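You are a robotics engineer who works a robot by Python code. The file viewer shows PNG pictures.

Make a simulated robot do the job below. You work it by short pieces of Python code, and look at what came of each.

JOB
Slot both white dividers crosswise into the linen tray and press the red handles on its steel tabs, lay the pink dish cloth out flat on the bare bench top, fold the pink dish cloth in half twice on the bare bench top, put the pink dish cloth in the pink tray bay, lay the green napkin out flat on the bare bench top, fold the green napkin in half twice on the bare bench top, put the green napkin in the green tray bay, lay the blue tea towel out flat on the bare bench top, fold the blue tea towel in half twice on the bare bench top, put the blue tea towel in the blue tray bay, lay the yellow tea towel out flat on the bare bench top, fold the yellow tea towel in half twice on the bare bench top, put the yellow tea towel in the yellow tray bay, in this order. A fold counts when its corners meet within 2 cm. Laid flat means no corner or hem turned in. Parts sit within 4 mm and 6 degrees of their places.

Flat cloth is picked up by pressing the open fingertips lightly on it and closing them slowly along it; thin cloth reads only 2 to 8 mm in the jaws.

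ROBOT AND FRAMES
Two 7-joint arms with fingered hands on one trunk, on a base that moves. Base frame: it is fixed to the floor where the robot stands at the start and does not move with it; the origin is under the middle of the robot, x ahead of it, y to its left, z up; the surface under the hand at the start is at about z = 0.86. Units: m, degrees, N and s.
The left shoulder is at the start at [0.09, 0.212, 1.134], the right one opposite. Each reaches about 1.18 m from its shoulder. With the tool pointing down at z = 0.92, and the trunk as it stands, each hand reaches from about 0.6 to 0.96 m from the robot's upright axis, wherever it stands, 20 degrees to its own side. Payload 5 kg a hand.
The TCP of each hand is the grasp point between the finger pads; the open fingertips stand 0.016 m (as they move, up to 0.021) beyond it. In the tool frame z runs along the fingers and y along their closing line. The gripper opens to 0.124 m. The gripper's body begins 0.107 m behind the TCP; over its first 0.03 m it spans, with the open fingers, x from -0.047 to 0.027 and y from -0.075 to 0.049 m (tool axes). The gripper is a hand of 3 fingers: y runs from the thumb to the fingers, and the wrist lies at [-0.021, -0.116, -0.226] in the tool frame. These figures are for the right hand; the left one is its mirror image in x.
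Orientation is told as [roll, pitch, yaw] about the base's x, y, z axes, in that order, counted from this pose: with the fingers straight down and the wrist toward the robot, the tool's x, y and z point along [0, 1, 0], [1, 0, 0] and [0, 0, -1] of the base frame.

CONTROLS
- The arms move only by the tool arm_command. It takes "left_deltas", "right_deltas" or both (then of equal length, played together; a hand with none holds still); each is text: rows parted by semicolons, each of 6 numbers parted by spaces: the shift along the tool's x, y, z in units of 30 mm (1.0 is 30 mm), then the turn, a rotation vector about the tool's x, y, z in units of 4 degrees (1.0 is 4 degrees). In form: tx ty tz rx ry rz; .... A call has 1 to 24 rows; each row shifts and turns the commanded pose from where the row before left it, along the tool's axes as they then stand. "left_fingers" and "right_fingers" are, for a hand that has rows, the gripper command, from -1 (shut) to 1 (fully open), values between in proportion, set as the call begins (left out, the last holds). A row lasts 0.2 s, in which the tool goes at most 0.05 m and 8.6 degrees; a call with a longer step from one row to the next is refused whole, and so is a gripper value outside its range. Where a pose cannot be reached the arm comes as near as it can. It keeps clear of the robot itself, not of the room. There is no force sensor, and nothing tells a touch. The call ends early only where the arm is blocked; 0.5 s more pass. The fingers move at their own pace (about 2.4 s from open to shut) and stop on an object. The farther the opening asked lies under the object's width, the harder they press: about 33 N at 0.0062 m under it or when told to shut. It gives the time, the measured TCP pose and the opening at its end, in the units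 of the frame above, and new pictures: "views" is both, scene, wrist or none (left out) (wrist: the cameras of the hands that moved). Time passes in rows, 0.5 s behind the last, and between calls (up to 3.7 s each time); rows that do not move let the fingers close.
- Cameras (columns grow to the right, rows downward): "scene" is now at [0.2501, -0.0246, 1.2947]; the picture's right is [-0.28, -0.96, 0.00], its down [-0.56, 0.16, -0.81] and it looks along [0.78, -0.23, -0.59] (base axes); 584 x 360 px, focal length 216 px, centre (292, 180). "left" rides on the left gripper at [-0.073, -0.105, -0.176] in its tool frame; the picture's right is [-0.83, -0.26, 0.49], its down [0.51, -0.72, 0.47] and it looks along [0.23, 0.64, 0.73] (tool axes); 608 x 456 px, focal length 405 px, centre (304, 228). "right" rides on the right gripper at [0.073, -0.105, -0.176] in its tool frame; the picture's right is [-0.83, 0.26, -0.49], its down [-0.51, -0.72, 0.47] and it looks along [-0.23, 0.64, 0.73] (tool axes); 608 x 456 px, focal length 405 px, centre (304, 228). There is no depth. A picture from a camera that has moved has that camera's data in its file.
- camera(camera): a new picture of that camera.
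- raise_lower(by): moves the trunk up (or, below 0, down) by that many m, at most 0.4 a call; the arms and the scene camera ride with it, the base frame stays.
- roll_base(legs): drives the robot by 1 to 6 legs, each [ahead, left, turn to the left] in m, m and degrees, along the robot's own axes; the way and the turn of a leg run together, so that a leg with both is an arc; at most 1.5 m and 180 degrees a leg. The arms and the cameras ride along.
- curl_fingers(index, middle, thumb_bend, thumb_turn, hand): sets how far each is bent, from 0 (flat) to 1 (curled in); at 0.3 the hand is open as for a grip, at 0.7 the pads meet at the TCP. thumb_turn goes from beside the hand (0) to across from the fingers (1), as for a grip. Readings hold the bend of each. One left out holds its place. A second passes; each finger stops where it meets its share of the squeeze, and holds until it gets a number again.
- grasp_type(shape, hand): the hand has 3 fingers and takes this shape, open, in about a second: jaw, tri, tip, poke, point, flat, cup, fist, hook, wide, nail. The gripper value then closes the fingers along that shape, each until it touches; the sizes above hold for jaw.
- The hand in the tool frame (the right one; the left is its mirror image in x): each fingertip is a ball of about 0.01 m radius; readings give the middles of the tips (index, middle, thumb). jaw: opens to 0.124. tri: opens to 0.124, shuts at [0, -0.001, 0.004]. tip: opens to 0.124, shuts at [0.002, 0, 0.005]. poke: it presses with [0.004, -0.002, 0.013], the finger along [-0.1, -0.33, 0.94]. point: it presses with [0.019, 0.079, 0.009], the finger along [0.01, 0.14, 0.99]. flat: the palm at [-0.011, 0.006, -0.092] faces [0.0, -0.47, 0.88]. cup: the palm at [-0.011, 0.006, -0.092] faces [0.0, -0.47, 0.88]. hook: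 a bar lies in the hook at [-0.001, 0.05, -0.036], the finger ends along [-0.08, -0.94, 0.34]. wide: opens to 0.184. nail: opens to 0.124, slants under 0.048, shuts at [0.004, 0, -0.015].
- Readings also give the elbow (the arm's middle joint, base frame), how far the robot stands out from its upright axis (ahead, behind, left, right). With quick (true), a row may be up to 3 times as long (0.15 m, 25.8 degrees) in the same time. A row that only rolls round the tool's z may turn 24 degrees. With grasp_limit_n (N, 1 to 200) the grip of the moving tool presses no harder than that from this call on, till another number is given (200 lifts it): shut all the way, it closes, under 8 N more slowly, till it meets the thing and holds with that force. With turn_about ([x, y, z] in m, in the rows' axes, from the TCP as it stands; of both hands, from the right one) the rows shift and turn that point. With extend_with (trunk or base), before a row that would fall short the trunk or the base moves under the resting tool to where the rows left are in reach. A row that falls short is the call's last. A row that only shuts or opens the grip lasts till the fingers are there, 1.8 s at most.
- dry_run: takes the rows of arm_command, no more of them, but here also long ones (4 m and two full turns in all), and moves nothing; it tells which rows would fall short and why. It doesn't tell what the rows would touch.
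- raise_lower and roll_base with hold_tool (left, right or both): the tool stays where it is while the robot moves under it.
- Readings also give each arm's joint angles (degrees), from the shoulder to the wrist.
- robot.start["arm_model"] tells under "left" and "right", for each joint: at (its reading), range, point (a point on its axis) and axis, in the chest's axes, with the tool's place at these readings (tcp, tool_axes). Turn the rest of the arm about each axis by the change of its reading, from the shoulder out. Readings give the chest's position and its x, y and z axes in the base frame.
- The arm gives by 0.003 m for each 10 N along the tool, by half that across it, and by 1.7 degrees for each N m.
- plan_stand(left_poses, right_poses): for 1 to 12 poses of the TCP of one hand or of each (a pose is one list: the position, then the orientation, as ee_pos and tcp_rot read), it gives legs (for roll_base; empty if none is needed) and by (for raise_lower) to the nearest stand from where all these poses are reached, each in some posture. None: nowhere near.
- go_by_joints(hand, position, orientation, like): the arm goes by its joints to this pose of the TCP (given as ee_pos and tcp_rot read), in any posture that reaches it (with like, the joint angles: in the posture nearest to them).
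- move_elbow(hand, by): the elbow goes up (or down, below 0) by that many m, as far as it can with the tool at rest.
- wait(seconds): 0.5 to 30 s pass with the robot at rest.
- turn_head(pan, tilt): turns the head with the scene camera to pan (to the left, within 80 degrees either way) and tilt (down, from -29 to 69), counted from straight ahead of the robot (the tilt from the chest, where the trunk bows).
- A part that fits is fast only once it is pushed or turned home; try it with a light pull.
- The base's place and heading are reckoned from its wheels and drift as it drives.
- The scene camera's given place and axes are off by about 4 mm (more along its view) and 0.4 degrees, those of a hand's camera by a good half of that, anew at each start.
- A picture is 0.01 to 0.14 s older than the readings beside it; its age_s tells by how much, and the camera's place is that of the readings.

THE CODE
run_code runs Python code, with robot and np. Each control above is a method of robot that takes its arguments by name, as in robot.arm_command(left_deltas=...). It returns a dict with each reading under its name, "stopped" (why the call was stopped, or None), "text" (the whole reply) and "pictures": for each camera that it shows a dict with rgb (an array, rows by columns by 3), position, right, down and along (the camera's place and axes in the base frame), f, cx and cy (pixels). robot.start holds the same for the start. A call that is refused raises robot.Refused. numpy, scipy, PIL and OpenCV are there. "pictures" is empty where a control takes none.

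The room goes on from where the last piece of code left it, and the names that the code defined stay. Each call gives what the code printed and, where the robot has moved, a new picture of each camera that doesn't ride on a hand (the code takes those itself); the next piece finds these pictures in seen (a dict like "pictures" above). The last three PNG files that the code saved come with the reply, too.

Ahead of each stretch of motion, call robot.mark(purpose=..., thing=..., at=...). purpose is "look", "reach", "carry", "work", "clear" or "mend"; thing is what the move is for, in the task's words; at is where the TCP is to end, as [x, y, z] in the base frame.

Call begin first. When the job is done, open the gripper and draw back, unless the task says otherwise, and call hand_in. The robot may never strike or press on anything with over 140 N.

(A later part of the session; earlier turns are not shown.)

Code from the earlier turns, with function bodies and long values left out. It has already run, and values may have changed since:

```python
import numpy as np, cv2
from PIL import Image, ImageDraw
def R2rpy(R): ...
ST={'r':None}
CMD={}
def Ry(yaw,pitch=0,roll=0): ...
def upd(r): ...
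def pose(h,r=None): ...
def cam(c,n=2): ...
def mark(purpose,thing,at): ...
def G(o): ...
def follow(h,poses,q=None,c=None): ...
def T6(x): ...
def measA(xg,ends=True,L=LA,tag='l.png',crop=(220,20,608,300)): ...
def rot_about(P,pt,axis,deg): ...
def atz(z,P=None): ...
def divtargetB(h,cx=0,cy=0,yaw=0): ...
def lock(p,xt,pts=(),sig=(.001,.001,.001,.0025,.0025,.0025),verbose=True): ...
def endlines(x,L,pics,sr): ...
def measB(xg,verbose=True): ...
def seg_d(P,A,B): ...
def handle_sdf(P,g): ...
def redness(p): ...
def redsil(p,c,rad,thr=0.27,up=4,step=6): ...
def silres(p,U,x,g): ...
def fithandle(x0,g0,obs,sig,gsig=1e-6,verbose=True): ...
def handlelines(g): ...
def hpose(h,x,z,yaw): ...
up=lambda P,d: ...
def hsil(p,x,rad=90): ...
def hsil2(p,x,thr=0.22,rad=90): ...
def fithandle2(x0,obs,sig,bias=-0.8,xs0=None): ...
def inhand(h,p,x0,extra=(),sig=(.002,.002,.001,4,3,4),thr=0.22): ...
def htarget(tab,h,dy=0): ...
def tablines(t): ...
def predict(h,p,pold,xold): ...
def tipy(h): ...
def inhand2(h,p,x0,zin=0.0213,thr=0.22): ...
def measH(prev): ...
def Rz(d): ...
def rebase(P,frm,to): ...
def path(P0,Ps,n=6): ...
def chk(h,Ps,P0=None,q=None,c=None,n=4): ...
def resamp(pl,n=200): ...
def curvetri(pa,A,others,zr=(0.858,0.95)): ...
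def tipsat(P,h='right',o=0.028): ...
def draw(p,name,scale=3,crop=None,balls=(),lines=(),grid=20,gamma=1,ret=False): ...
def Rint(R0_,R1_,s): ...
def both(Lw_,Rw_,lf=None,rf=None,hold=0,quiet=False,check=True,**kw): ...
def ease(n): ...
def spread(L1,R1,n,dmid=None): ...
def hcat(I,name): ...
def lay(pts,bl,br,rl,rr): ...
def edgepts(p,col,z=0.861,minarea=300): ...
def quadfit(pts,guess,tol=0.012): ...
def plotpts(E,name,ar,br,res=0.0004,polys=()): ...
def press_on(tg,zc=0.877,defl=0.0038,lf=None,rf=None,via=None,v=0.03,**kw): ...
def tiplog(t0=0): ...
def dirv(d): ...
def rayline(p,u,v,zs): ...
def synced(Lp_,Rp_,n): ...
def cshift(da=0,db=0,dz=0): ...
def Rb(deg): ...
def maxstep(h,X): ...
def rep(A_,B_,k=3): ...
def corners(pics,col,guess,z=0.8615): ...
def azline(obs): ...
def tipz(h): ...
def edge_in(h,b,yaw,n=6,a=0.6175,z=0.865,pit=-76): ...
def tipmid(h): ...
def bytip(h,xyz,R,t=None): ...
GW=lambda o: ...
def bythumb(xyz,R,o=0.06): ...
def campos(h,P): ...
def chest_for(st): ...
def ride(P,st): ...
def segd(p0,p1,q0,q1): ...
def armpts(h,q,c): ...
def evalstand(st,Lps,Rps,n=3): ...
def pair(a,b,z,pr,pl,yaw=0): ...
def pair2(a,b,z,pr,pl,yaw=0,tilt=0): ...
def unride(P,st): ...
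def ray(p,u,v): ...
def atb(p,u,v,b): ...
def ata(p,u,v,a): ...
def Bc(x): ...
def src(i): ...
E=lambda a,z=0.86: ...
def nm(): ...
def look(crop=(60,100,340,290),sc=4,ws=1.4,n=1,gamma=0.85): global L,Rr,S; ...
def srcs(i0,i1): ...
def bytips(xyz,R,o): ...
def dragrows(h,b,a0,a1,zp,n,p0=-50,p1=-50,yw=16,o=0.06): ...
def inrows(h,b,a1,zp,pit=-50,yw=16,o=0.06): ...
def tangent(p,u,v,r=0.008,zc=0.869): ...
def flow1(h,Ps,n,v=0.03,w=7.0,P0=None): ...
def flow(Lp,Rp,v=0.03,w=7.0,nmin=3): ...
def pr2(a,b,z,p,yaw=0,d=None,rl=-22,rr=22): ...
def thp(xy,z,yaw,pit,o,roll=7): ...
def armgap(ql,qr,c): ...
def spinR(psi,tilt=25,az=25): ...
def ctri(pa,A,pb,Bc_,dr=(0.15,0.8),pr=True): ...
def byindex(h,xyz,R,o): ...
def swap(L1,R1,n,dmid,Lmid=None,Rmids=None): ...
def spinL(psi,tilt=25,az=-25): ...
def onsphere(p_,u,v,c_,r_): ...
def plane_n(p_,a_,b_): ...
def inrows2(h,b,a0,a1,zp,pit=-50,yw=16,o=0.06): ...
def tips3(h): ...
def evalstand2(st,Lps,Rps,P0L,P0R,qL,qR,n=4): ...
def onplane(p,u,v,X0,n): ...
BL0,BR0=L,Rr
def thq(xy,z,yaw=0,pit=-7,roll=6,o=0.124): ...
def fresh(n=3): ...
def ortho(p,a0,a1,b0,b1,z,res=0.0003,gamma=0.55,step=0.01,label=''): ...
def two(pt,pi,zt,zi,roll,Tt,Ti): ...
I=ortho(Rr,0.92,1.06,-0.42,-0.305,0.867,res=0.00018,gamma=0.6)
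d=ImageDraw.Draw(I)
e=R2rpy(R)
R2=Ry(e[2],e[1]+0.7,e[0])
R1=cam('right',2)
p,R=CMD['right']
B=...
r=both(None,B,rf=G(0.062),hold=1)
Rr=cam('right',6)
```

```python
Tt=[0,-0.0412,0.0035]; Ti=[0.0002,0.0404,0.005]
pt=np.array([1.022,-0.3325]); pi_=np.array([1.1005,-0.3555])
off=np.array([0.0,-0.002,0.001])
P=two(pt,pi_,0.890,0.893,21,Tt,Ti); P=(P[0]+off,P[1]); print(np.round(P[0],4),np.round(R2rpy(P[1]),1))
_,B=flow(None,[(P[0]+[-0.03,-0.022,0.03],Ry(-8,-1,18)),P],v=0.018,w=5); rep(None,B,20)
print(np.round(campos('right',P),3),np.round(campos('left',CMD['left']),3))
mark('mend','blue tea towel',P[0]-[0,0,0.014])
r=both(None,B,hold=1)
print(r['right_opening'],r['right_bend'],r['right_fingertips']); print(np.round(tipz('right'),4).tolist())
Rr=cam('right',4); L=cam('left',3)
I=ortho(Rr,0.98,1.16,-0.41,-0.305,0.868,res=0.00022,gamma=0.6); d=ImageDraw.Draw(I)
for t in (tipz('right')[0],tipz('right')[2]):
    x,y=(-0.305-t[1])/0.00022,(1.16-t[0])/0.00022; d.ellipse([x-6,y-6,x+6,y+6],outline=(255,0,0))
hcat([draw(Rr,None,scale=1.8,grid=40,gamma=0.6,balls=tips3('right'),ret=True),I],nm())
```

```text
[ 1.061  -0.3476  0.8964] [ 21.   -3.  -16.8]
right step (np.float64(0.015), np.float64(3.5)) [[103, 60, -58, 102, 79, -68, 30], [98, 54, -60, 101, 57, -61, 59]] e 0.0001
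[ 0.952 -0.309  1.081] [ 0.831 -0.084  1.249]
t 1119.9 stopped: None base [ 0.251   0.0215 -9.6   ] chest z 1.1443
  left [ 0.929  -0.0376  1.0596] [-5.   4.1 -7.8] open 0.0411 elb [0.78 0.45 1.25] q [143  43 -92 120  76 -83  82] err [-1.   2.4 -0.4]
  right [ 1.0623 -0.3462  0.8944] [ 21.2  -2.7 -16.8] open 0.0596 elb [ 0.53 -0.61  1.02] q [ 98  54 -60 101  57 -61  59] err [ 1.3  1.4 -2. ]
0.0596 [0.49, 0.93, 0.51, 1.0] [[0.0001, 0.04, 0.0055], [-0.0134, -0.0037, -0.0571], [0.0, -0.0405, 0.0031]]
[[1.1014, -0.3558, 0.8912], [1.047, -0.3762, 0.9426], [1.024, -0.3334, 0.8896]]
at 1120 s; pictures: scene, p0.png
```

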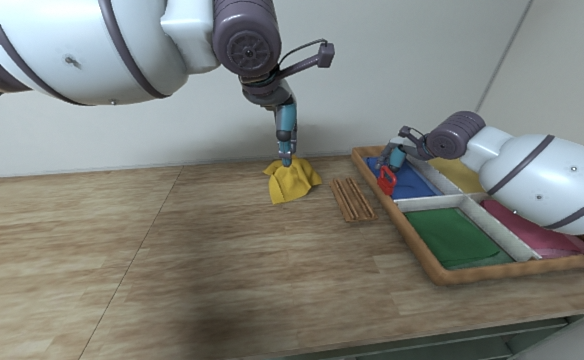

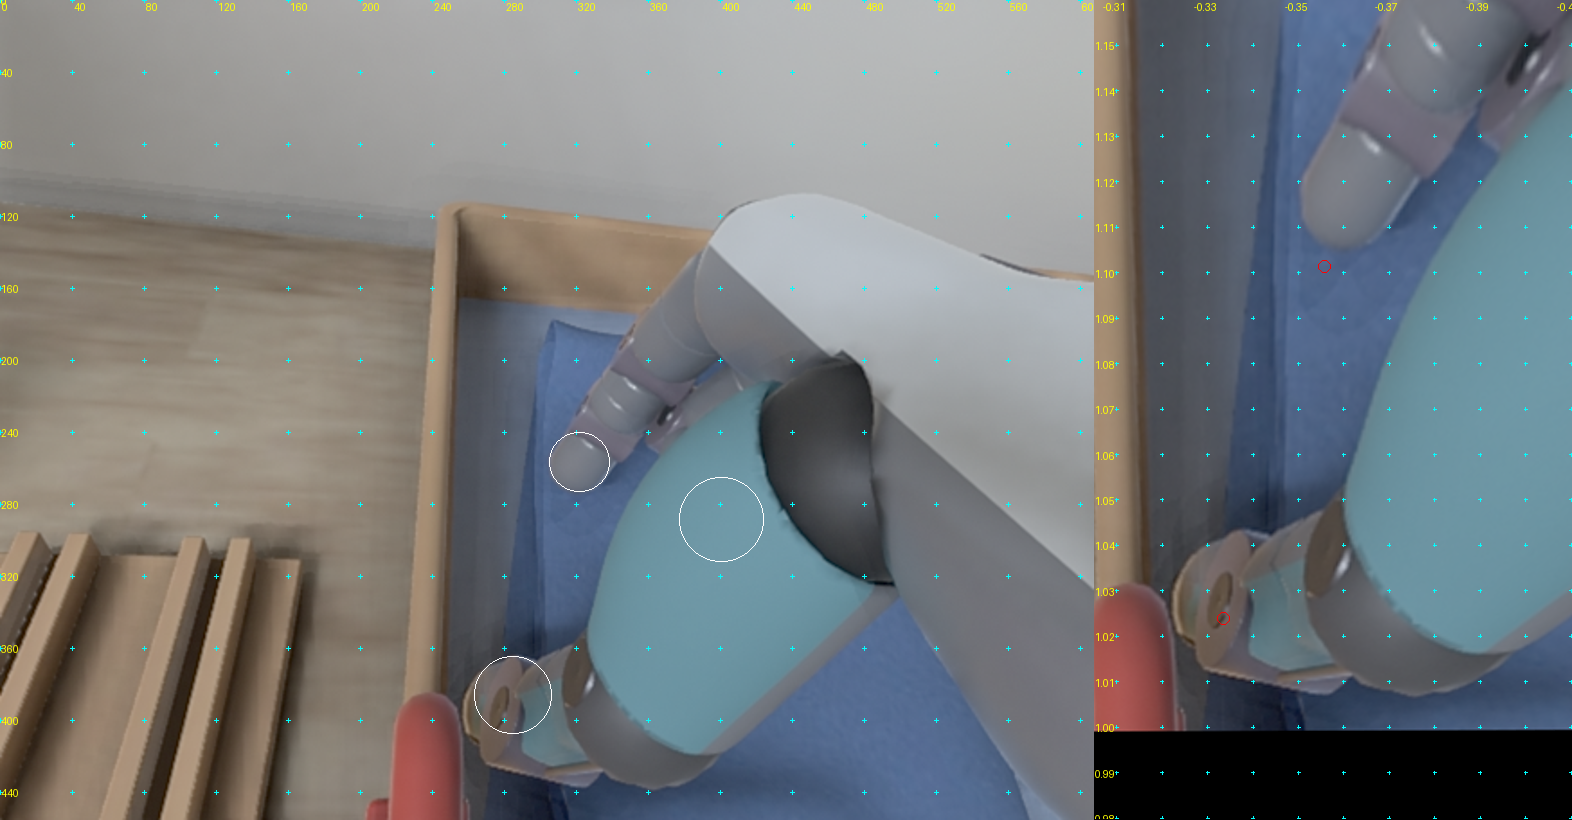

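```python
p,R=CMD['right']; e=R2rpy(R); R2=Ry(e[2],e[1]-1.1,e[0])
B=[(p+[0,0,-0.008],R2),(p+[0,0,-0.0142],R2),(p+[0,0,-0.0142],R2)]
r=both(None,B,quiet=True); print(np.round(tipz('right'),4).tolist(),np.round((pose('right')[0]-CMD['right'][0])*1000,1),r['right_bend'])
R1=cam('right',2)
r=upd(robot.curl_fingers(index=0.36,hand='right')); print(np.round(tipz('right'),4).tolist(),r['right_bend'])
Rr=cam('right',3)
hcat([draw(R1,None,scale=3,crop=(220,140,480,456),grid=20,gamma=0.6,ret=True),draw(Rr,None,scale=3,crop=(220,140,480,456),grid=20,gamma=0.6,ret=True)],nm())
```

```text
[[1.0996, -0.3576, 0.8843], [1.0443, -0.3778, 0.9347], [1.021, -0.3343, 0.8808]] [-0.6 -0.4  4.5] [0.49, 0.93, 0.52, 1.0]
[[1.1227, -0.3577, 0.8888], [1.0443, -0.3779, 0.9347], [1.0204, -0.3351, 0.8813]] [0.36, 0.93, 0.49, 1.0]
at 1122 s; pictures: scene, p1.png
```

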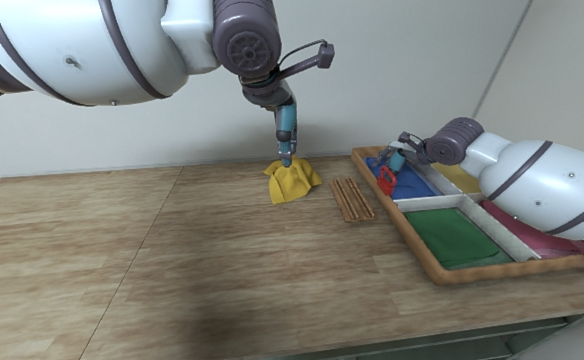

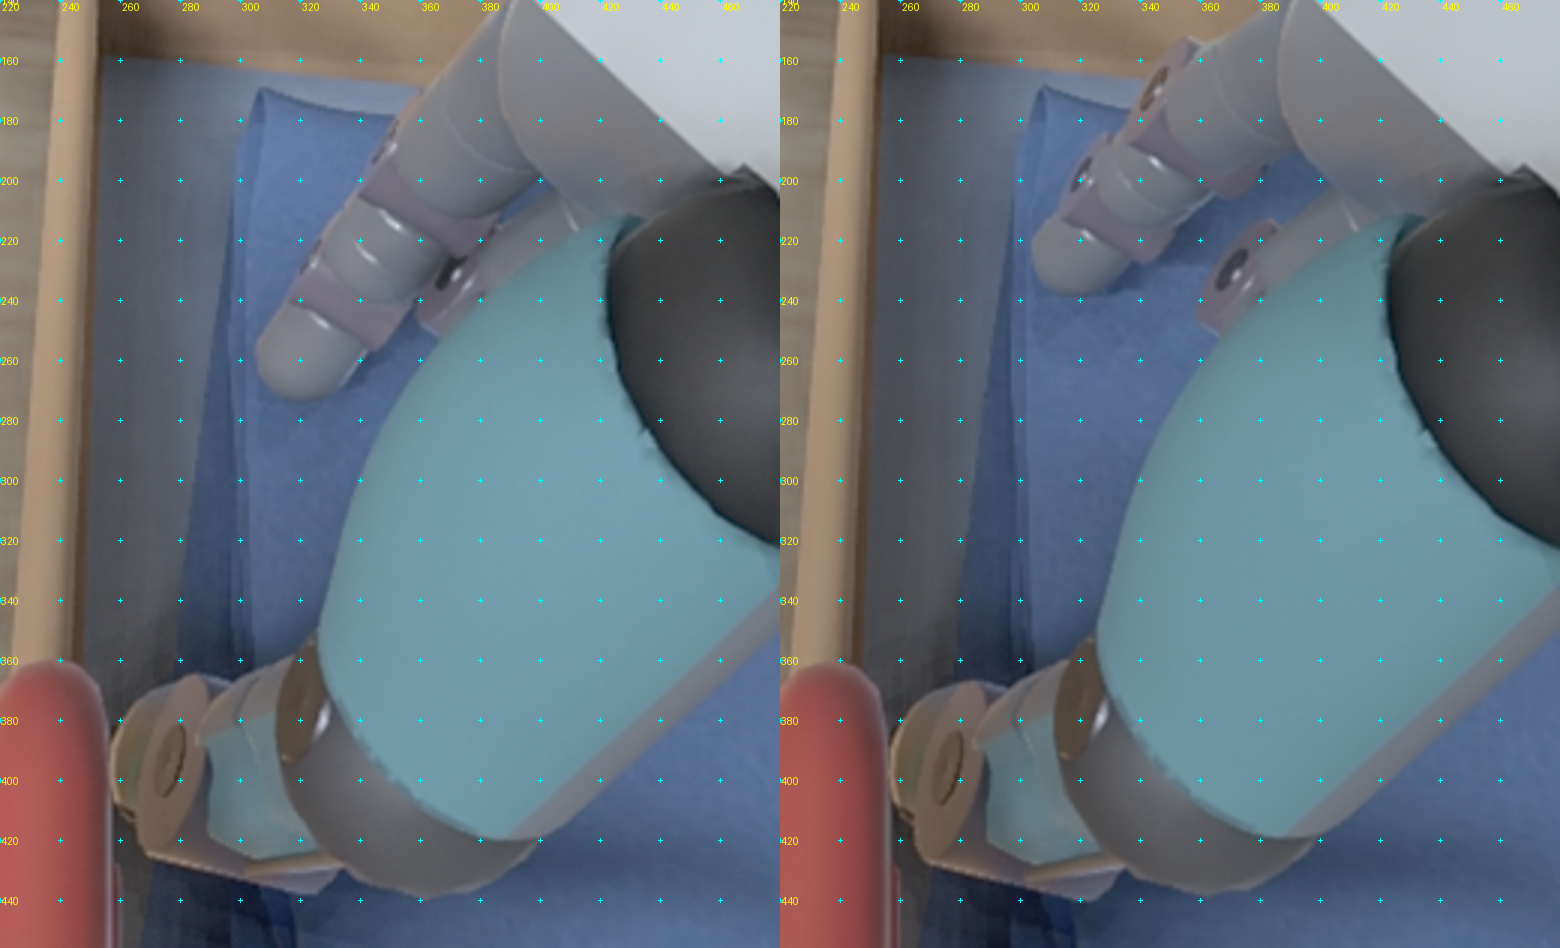

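```python
r=upd(robot.curl_fingers(index=0.53,hand='right')); print(np.round(tipz('right'),4).tolist(),r['right_bend'],np.round((pose('right')[0]-CMD['right'][0])*1000,1))
p,R=CMD['right']; Tt=np.array(r['right_fingertips'][2]); th=p+R@Tt
def tilt(dp,dz):
    e=R2rpy(R); R2=Ry(e[2],e[1]+dp,e[0]); return (th+[0,0,dz]-R2@Tt,R2)
r=both(None,[tilt(1.5,0.001),tilt(2.6,0.002),tilt(2.6,0.002)],quiet=True); print(np.round(tipz('right'),4).tolist(),r['right_bend'],np.round((pose('right')[0]-CMD['right'][0])*1000,1))
R1=cam('right',2)
r=upd(robot.curl_fingers(index=0.40,hand='right')); print(np.round(tipz('right'),4).tolist(),r['right_bend'],np.round((pose('right')[0]-CMD['right'][0])*1000,1))
Rr=cam('right',3)
hcat([draw(R1,None,scale=3,crop=(220,140,480,456),grid=20,gamma=0.6,ret=True),draw(Rr,None,scale=3,crop=(220,140,480,456),grid=20,gamma=0.6,ret=True)],nm())
```

```text
[[1.0993, -0.3503, 0.8881], [1.0442, -0.3779, 0.9347], [1.0206, -0.3349, 0.8798]] [0.52, 0.93, 0.5, 1.0] [-0.7 -0.4  4.5]
[[1.0983, -0.3487, 0.8827], [1.0468, -0.3772, 0.9318], [1.0219, -0.3351, 0.8794]] [0.53, 0.93, 0.5, 1.0] [-0.5  0.6  1. ]
[[1.1168, -0.3546, 0.8825], [1.0466, -0.3774, 0.9317], [1.0218, -0.3351, 0.8794]] [0.4, 0.93, 0.5, 1.0] [-0.5  0.5  1. ]
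at 1125 s; pictures: scene, p2.png
```

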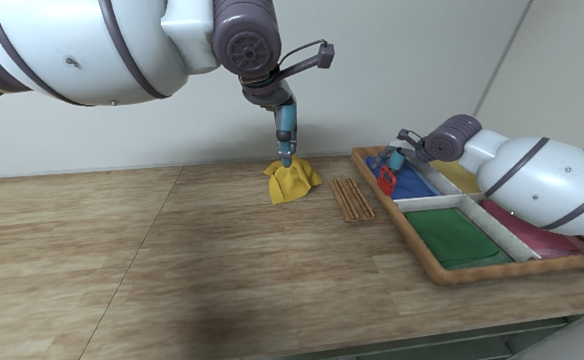

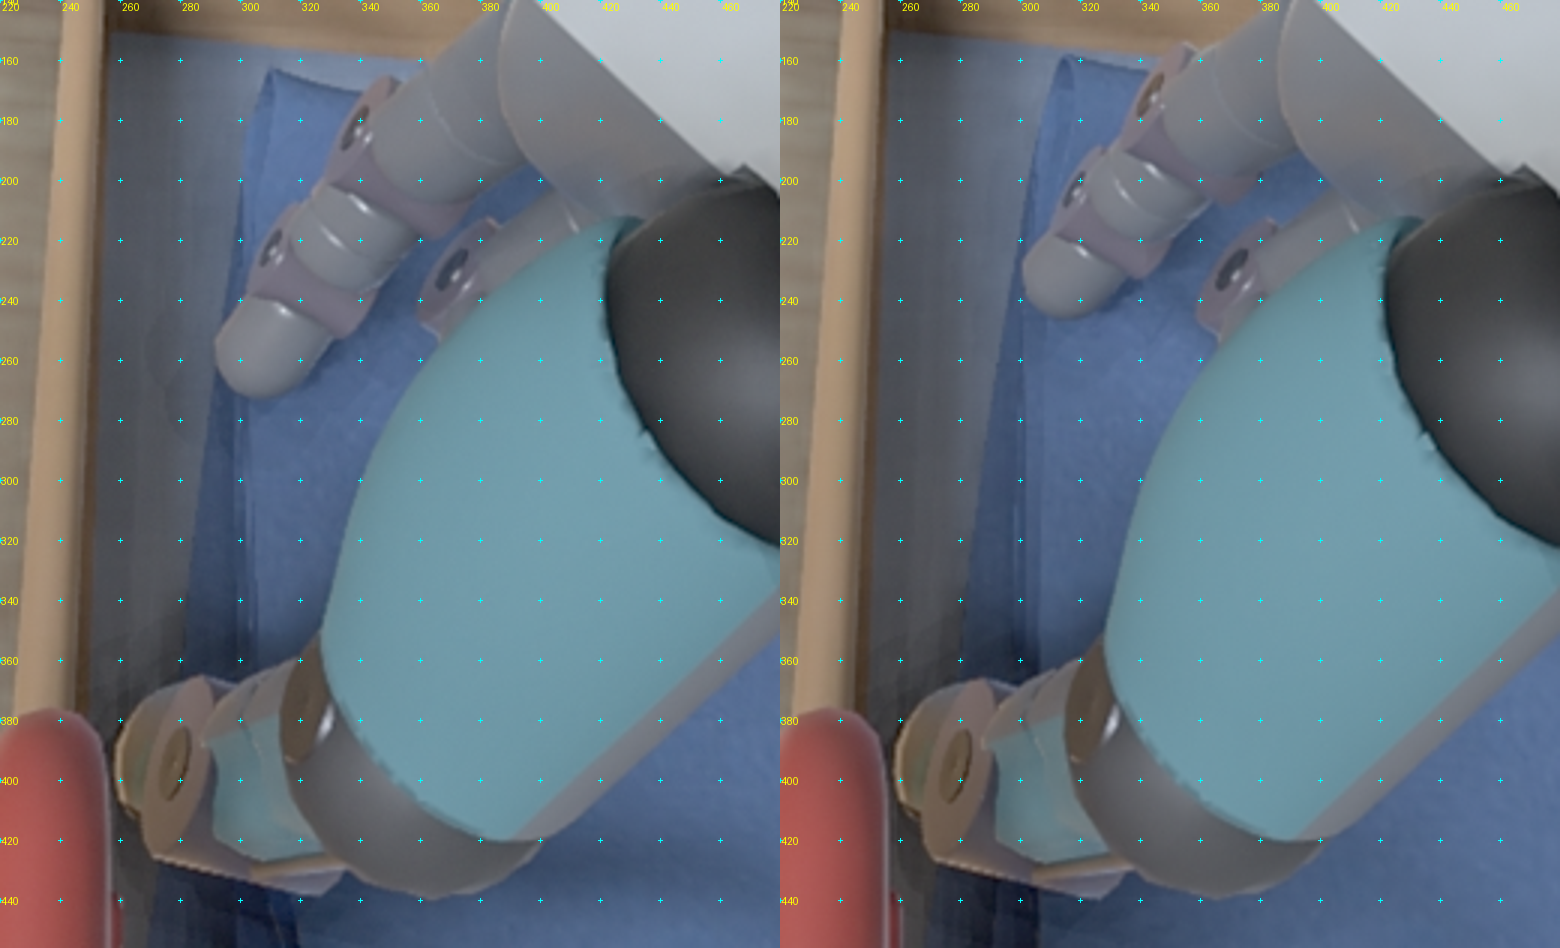

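```python
p,R=CMD['right']; e=R2rpy(R)
B=[(p+[0,-0.001,0.008],R),(p+[0,-0.005,0.022],R),(p+[-0.010,-0.014,0.038],Ry(-13,0,19)),(p+[-0.028,-0.024,0.052],Ry(-9,2,17)),(p+[-0.046,-0.032,0.061],Ry(-5,4,15)),(p+[-0.056,-0.036,0.065],Ry(-3,5,14))]
r=both(None,B,hold=1)
Rr=cam('right',6); L=cam('left',3)
hcat([draw(Rr,None,scale=1.9,grid=40,gamma=0.6,ret=True),ortho(Rr,0.93,1.10,-0.42,-0.305,0.867,res=0.0002,gamma=0.6)],nm())
```

```text
t 1126.6 stopped: None base [ 0.2509  0.0215 -9.6   ] chest z 1.1444
  left [ 0.928  -0.0376  1.0604] [-5.   4.1 -7.8] open 0.0411 elb [0.78 0.45 1.25] q [143  43 -92 120  76 -82  82] err [-2.   2.4  0.4]
  right [ 1.005  -0.3831  0.948 ] [14.1  4.9 -2.9] open 0.0841 elb [ 0.52 -0.63  1.06] q [105  57 -60  99  75 -71  37] err [-0.2  0.5  0.7]
at 1127 s; pictures: scene, p3.png
```

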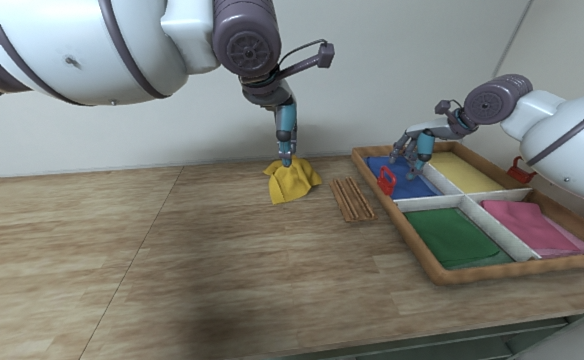

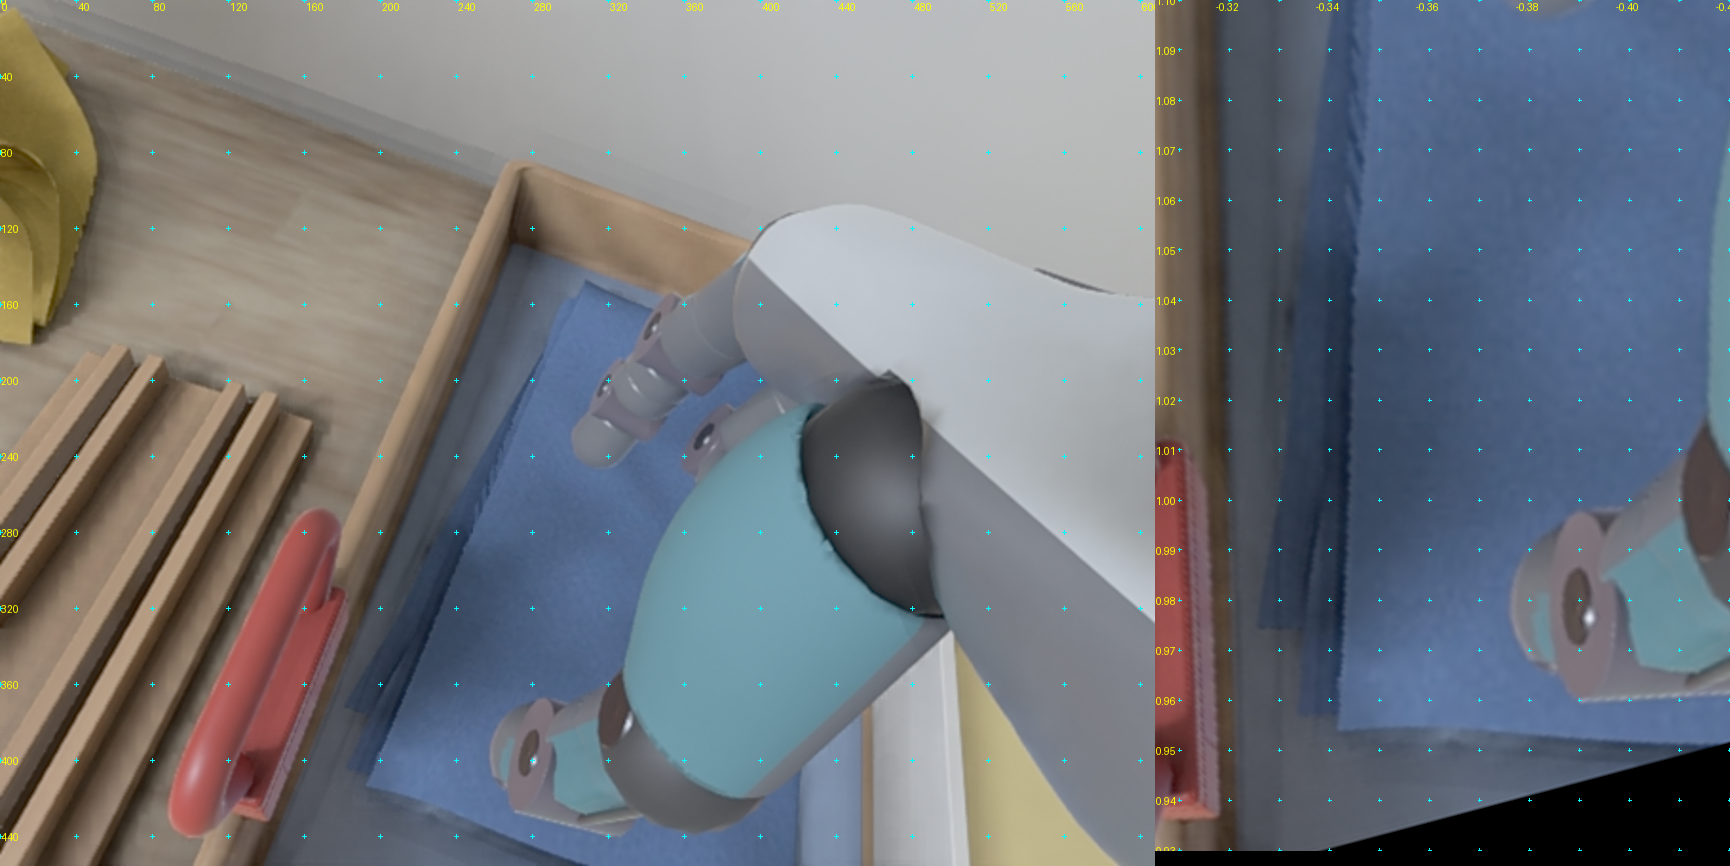

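```python
F=np.array(ST['r']['right_fingertips']); print(F,ST['r']['right_bend'])
hcat([ortho(Rr,0.93,1.03,-0.47,-0.305,0.867,res=0.00016,gamma=0.6),ortho(BL0,0.92,1.02,-0.53,-0.42,0.868,res=0.00016,gamma=0.6)],nm())
Ti=F[0]; Tt=np.array([0,-0.053,0.003])
pt=np.array([0.9535,-0.424]); pi_=np.array([1.012,-0.3315]); print(np.linalg.norm(pi_-pt),np.linalg.norm(Ti-Tt))
P=two(pt,pi_,0.893,0.893,22,Tt,Ti); print(np.round(P[0],4),np.round(R2rpy(P[1]),1))
_,B=flow(None,[(P[0]+[0.012,-0.016,0.03],Ry(48,0,20)),P],v=0.018,w=6.5); rep(None,B,3)
print(min(x[2][1] for x in follow('right',B)),min(x[2][2] for x in follow('right',B)))
print([np.round(p_[0]+p_[1]@Ti,3).tolist() for p_ in B])
```

```text
[[ 0.0078  0.0558  0.0052]
 [-0.0134 -0.0037 -0.0571]
 [-0.0001 -0.042   0.0029]] [0.4, 0.93, 0.49, 1.0]
0.1094463338810396 0.10910142070569019
[ 0.9861 -0.3819  0.8954] [22.   0.5 53.5]
right step (np.float64(0.013), np.float64(6.2)) [[105, 57, -60, 98, 78, -71, 32], [105, 56, -58, 91, 89, -71, 12], [104, 53, -56, 82, 101, -76, -11], [103, 49, -55, 75, 108, -84, -29], [101, 48, -56, 75, 109, -86, -33], [101, 48, -56, 75, 109, -86, -33]] e 0.0002
-0.6252985665874757 1.0187445719856938
[[1.061, -0.377, 0.94], [1.061, -0.377, 0.942], [1.06, -0.376, 0.944], [1.059, -0.375, 0.945], [1.057, -0.374, 0.945], [1.053, -0.371, 0.944], [1.048, -0.367, 0.942], [1.042, -0.362, 0.937], [1.035, -0.356, 0.93], [1.027, -0.349, 0.921], [1.021, -0.342, 0.91], [1.016, -0.336, 0.901], [1.012, -0.332, 0.893]]
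at 1127 s; pictures: p4.png
```

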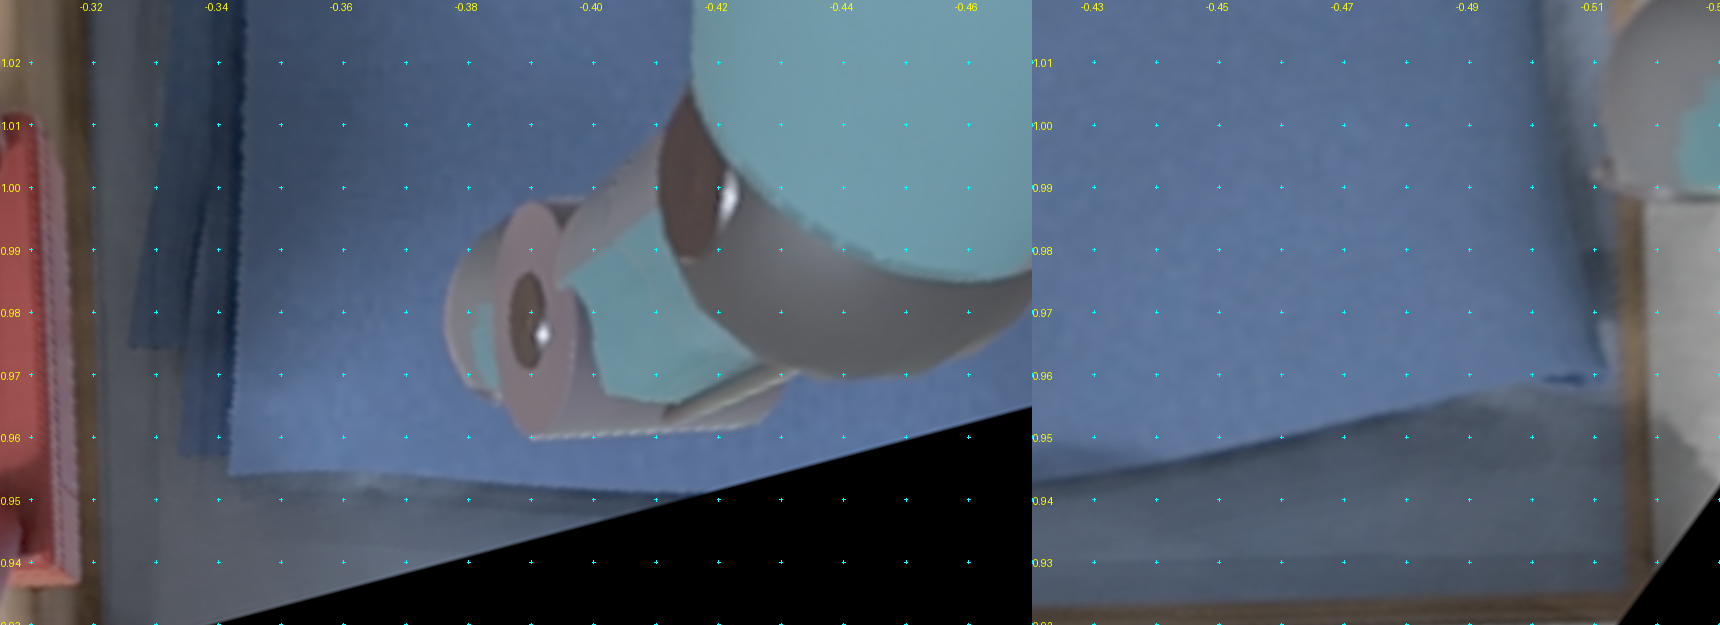

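```python
r=upd(robot.curl_fingers(thumb_bend=0.425,hand='right')); F=np.array(r['right_fingertips']); print(F,r['right_bend'])
Ti=F[0]; Tt=F[2]; D=np.linalg.norm(Ti-Tt)
pi_=np.array([1.012,-0.3315]); da=pi_[0]-0.9528; pt=np.array([0.9528,pi_[1]-np.sqrt(D**2-da**2)]); print(D,pt)
P=two(pt,pi_,0.8935,0.8915,22,Tt,Ti); P=(P[0]+[0,-0.002,0.001],P[1])
_,B=flow(None,[(P[0]+[0.012,-0.016,0.03],Ry(48,0,20)),P],v=0.018,w=6.5)
mark('mend','blue tea towel',P[0]-[0,0,0.014])
r=both(None,B,hold=1)
print(r['right_bend'],r['right_fingertips']); print(np.round(tipz('right'),4).tolist())
Rr=cam('right',4)
def orthotips(p,a0,a1,b0,b1,res=0.00022,z=0.868,h='right'):
    I=ortho(p,a0,a1,b0,b1,z,res=res,gamma=0.6); d=ImageDraw.Draw(I)
    for t in (tipz(h)[0],tipz(h)[2]):
        x,y=(b1-t[1])/res,(a1-t[0])/res; d.ellipse([x-6,y-6,x+6,y+6],outline=(255,0,0))
    return I
hcat([draw(Rr,None,scale=1.6,grid=40,gamma=0.6,balls=tips3('right'),ret=True),orthotips(Rr,0.92,1.06,-0.47,-0.305)],nm())
```

```text
[[ 0.0078  0.0558  0.0052]
 [-0.0134 -0.0037 -0.0571]
 [-0.0023 -0.0534  0.0038]] [0.4, 0.93, 0.42, 1.0]
0.10967501994529111 [ 0.9528 -0.4238]
t 1130.7 stopped: None base [ 0.251   0.0215 -9.6   ] chest z 1.1421
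  left [ 0.9288 -0.0397  1.06  ] [-5.   4.1 -7.8] open 0.0411 elb [0.78 0.45 1.26] q [143  43 -92 120  77 -83  82] err [-1.2  0.3  0. ]
  right [ 0.9835 -0.381   0.8954] [21.9  2.4 52. ] open 0.0954 elb [ 0.57 -0.58  1.02] q [102  48 -56  76 108 -86 -30] err [-1.6  2.1 -1.3]
[0.4, 0.93, 0.42, 1.0] [[0.0078, 0.0558, 0.0052], [-0.0134, -0.0037, -0.0571], [-0.0023, -0.0534, 0.0038]]
[[1.0106, -0.3315, 0.8911], [1.0091, -0.4031, 0.9435], [0.9511, -0.4237, 0.8933]]
at 1131 s; pictures: scene, p5.png
```

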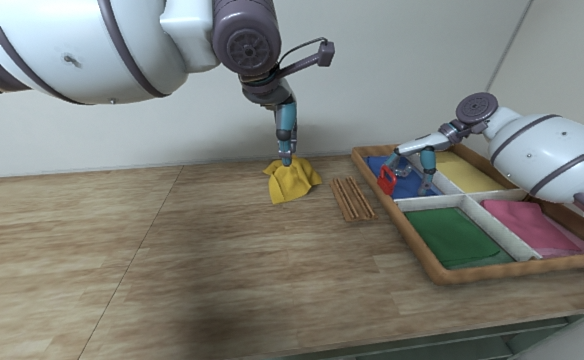

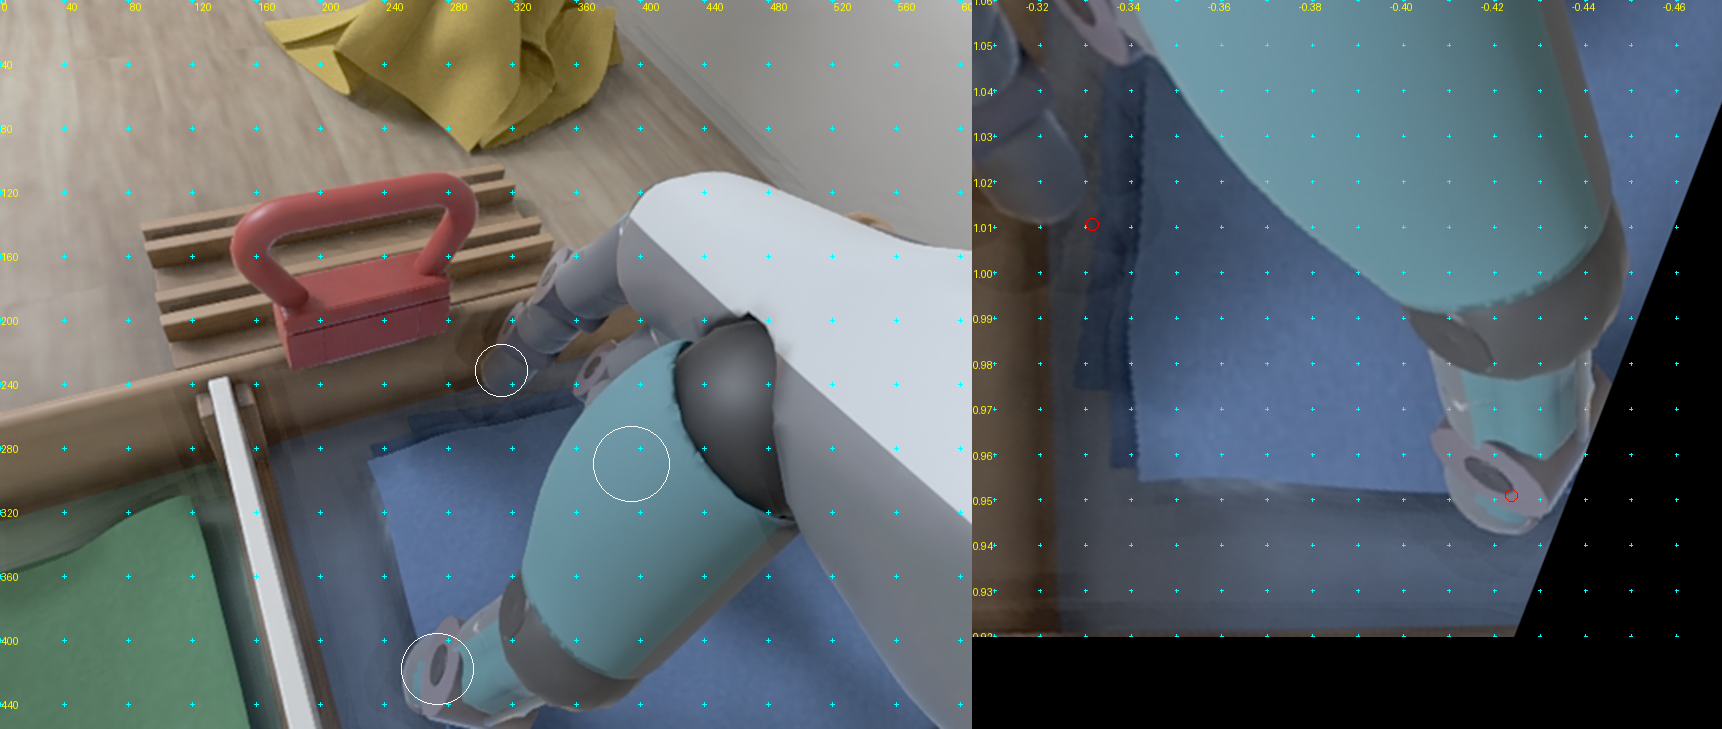

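```python
p,R=CMD['right']; d0=np.array([0.002,-0.001,0])
B=[(p+d0+[0,0,-0.008],R),(p+d0+[0,0,-0.0155],R),(p+d0+[0,0,-0.0155],R)]
r=both(None,B,quiet=True); print(np.round(tipz('right'),4).tolist(),np.round((pose('right')[0]-CMD['right'][0])*1000,1),r['right_bend'])
R0_=cam('right',2)
p,R=CMD['right']
r=both(None,[(p+np.array([0,-0.009,0])*s,R) for s in (0.4,0.9,1)],quiet=True); print(np.round(tipz('right'),4).tolist(),np.round((pose('right')[0]-CMD['right'][0])*1000,1),r['right_bend'])
R1=cam('right',3)
r=upd(robot.curl_fingers(thumb_bend=0.51,hand='right')); print(np.round(tipz('right'),4).tolist(),r['right_bend'],np.round((pose('right')[0]-CMD['right'][0])*1000,1))
Rr=cam('right',3)
hcat([ortho(x,0.92,1.06,-0.44,-0.315,0.868,res=0.00022,gamma=0.6) for x in (R0_,R1,Rr)],nm())
```

```text
[[1.0147, -0.3331, 0.878], [1.0133, -0.4046, 0.9305], [0.9553, -0.4252, 0.8804]] [0.6 1.5 1.2] [0.4, 0.93, 0.42, 1.0]
[[1.0147, -0.3423, 0.8771], [1.0133, -0.4137, 0.9299], [0.9541, -0.4347, 0.8795]] [0.6 1.3 0.5] [0.4, 0.93, 0.42, 0.99]
[[1.0143, -0.3429, 0.8776], [1.013, -0.4144, 0.9301], [0.9589, -0.425, 0.8813]] [0.4, 0.93, 0.48, 0.99] [0.2 0.7 0.8]
at 1134 s; pictures: scene, p6.png
```

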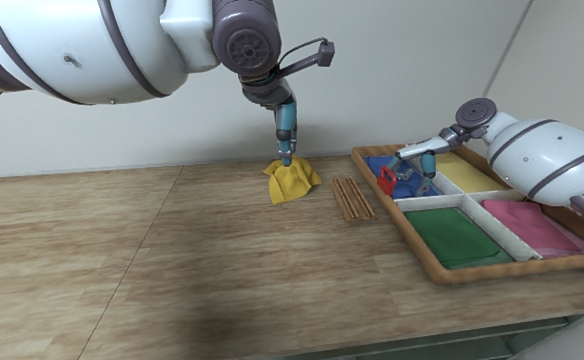

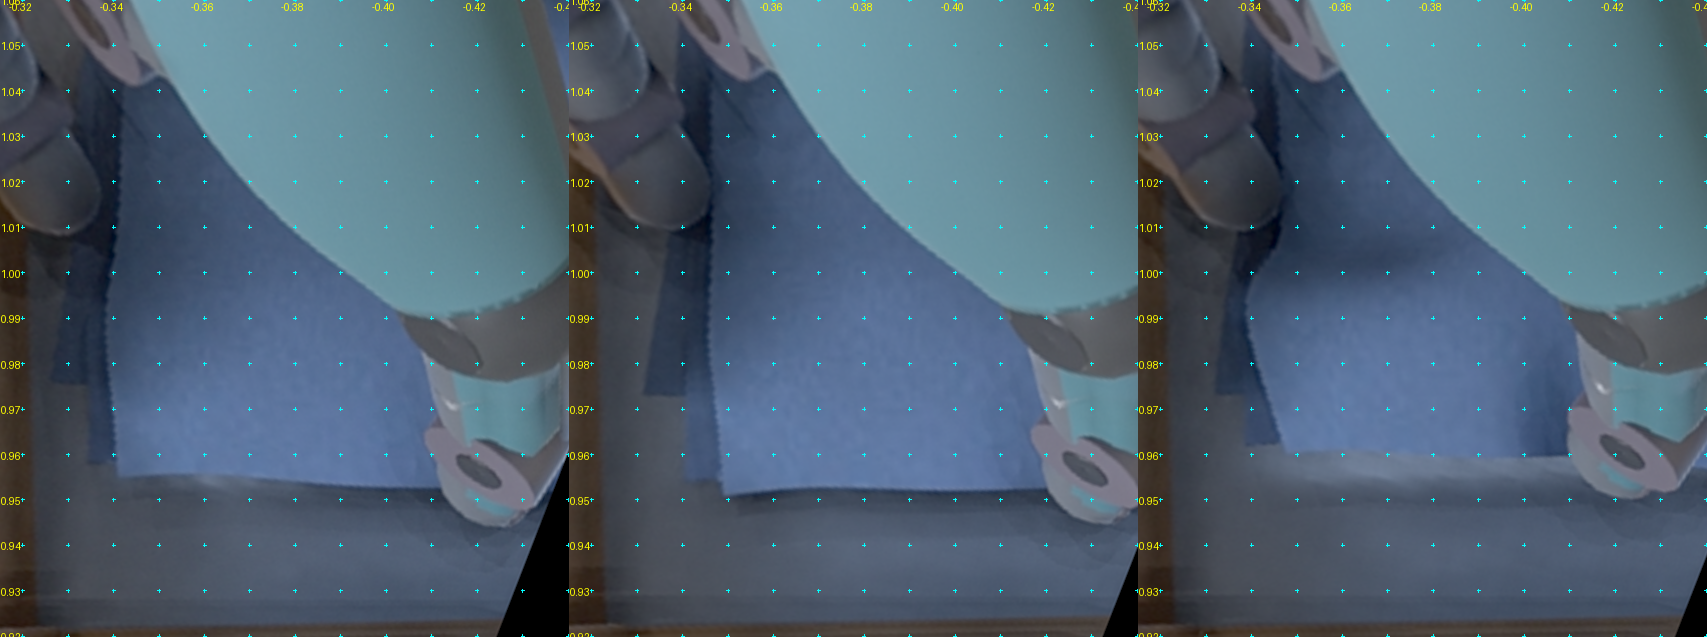

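```python
p,R=CMD['right']; e=R2rpy(R)
Pend=(np.array([1.008,-0.372,0.925]),Ry(-5,0,13))
_,B=flow(None,[(p+[0.002,-0.004,0.016],R),(p+[0.014,-0.002,0.036],Ry(36,1,19)),Pend],v=0.012,w=6.5); rep(None,B,20)
F=np.array(ST['r']['right_fingertips'])
print([np.round(p_[0]+p_[1]@F[0],3).tolist() for p_ in B]); print([np.round(p_[0]+p_[1]@F[2],3).tolist() for p_ in B])
r=both(None,B,hold=1)
Rr=cam('right',5)
hcat([draw(Rr,None,scale=1.8,grid=40,gamma=0.6,ret=True),orthotips(Rr,0.93,1.10,-0.42,-0.305,res=0.0002,z=0.867)],nm())
```

```text
right step (np.float64(0.009), np.float64(6.4)) [[101, 48, -56, 74, 108, -86, -32], [103, 58, -61, 104, 68, -66, 43]] e 0.0
[[1.014, -0.345, 0.883], [1.015, -0.347, 0.89], [1.02, -0.35, 0.898], [1.029, -0.352, 0.906], [1.039, -0.355, 0.912], [1.047, -0.357, 0.917], [1.054, -0.359, 0.92], [1.058, -0.361, 0.922], [1.061, -0.362, 0.922], [1.063, -0.364, 0.922], [1.064, -0.366, 0.922], [1.064, -0.367, 0.922], [1.064, -0.368, 0.922]]
[[0.959, -0.427, 0.886], [0.96, -0.429, 0.893], [0.961, -0.429, 0.901], [0.962, -0.425, 0.908], [0.964, -0.42, 0.914], [0.966, -0.414, 0.919], [0.967, -0.406, 0.922], [0.967, -0.399, 0.923], [0.966, -0.391, 0.924], [0.966, -0.383, 0.924], [0.966, -0.376, 0.923], [0.965, -0.371, 0.923], [0.965, -0.366, 0.922]]
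t 1136.6 stopped: None base [ 0.2509  0.0215 -9.6   ] chest z 1.1444
  left [ 0.9288 -0.0395  1.0599] [-5.   4.1 -7.8] open 0.0411 elb [0.77 0.45 1.26] q [143  43 -92 120  76 -82  82] err [-1.2  0.5 -0.1]
  right [ 1.0085 -0.3686  0.9254] [13.3 -0.3 -5.1] open 0.0822 elb [ 0.5  -0.63  1.05] q [102  58 -60 104  68 -66  43] err [0.5 3.4 0.4]
at 1137 s; pictures: scene, p7.png
```

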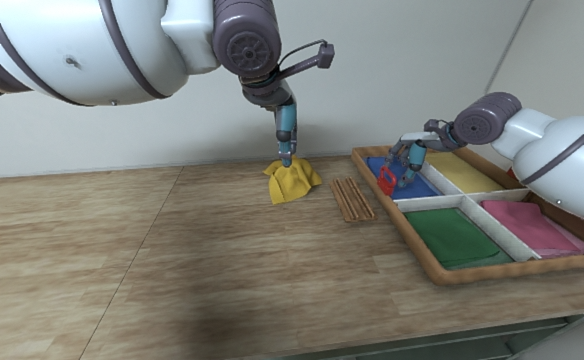

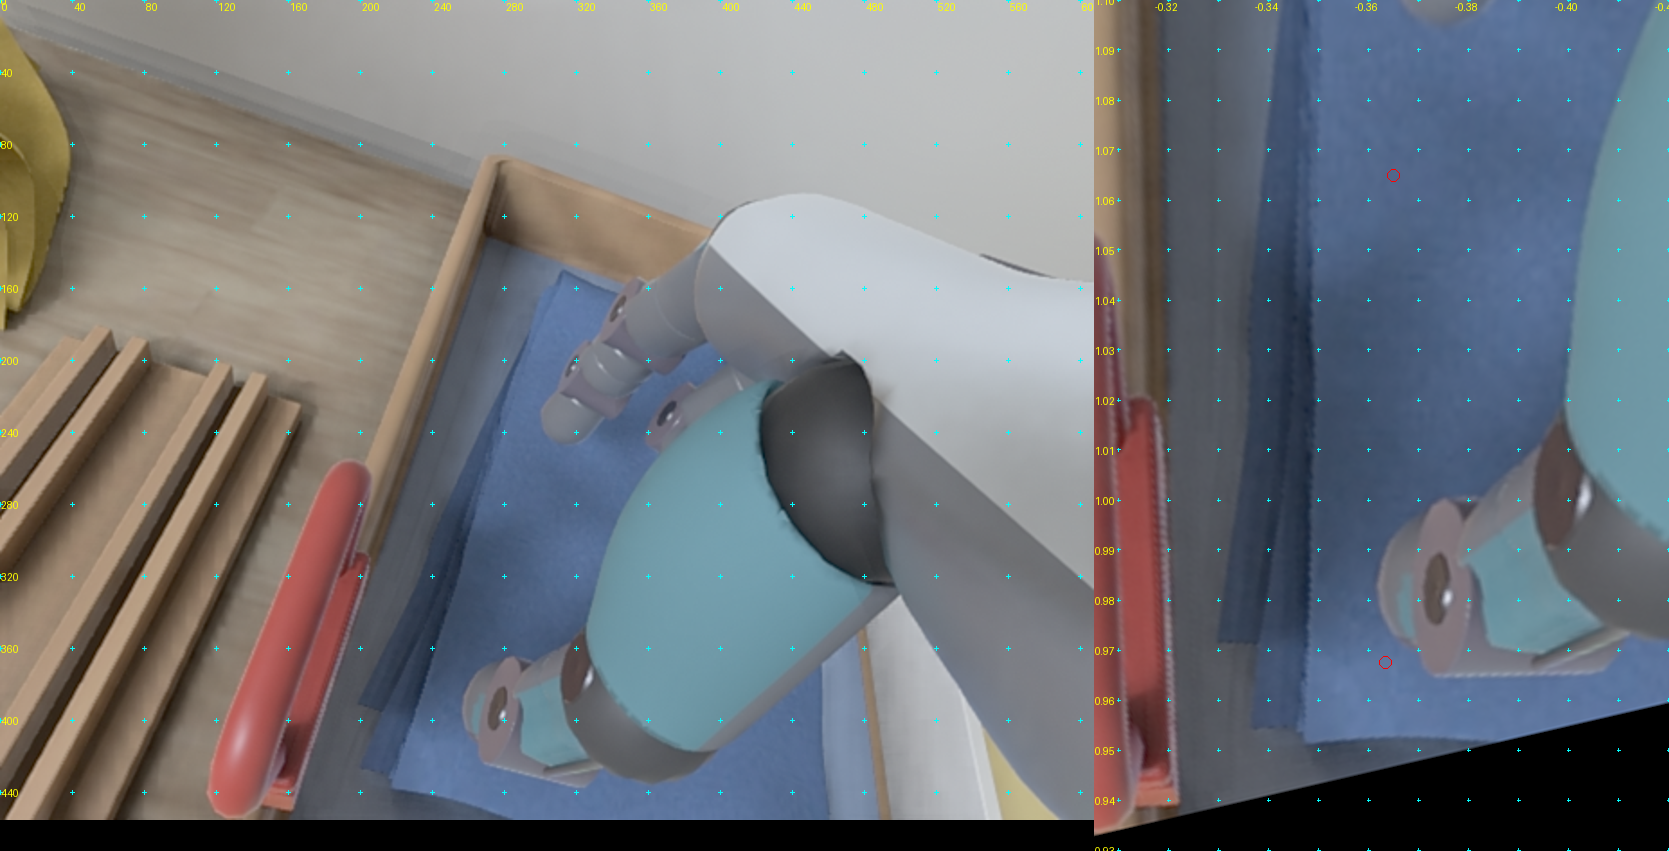

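```python
F=np.array(ST['r']['right_fingertips']); Ti=F[0]; Tt=F[2]; D=np.linalg.norm(Ti-Tt); print(F,D)
pt=np.array([0.9545,-0.3505]); pi_=np.array([pt[0]+np.sqrt(D**2-0.006**2),-0.3565])
P=two(pt,pi_,0.8805,0.8815,13,Tt,Ti); P=(P[0]+[-0.0005,-0.003,-0.0035],P[1]); print(np.round(P[0],4),np.round(R2rpy(P[1]),1))
mark('mend','blue tea towel',P[0])
B=[(P[0]+[0.003,-0.008,0.034],Rint(CMD['right'][1],P[1],0.4)),(P[0]+[0.001,-0.003,0.022],Rint(CMD['right'][1],P[1],0.8)),(P[0]+[0,0,0.012],P[1]),(P[0]+[0,0,0.012],P[1])]
r=both(None,B,quiet=True); T=tipz('right'); print(np.round(T,4).tolist())
d=np.r_[pt-T[2][:2],0]; print(d); P=(P[0]+d,P[1])
r=both(None,[(P[0]+[0,0,0.005],P[1]),P,P],quiet=True); print(np.round(tipz('right'),4).tolist(),np.round((pose('right')[0]-CMD['right'][0])*1000,1),r['right_bend'])
R0_=cam('right',2)
r=upd(robot.curl_fingers(thumb_bend=0.58,hand='right')); print(np.round(tipz('right'),4).tolist(),r['right_bend'],np.round((pose('right')[0]-CMD['right'][0])*1000,1))
Rr=cam('right',3)
hcat([draw(x,None,scale=3,crop=(180,160,440,456),grid=20,gamma=0.6,ret=True) for x in (R0_,Rr)],nm())
```

```text
[[ 0.0078  0.0558  0.0052]
 [-0.0134 -0.0037 -0.0571]
 [ 0.0008 -0.0412  0.0046]] 0.09725410017063549
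[ 0.9946 -0.3608  0.8813] [13.  -0.  -7.6]
[[1.0513, -0.3566, 0.8889], [0.9881, -0.3834, 0.9451], [0.9542, -0.3506, 0.8886]]
[0.0003 0.0001 0.    ]
[[1.0512, -0.3575, 0.8784], [0.9887, -0.3846, 0.9348], [0.9551, -0.3517, 0.8782]] [0.9 1.7 1.1] [0.4, 0.93, 0.49, 1.0]
[[1.0524, -0.3575, 0.8796], [0.9886, -0.3846, 0.9347], [0.966, -0.3523, 0.879]] [0.4, 0.93, 0.52, 1.0] [0.9 1.7 1. ]
at 1140 s; pictures: scene, p8.png
```

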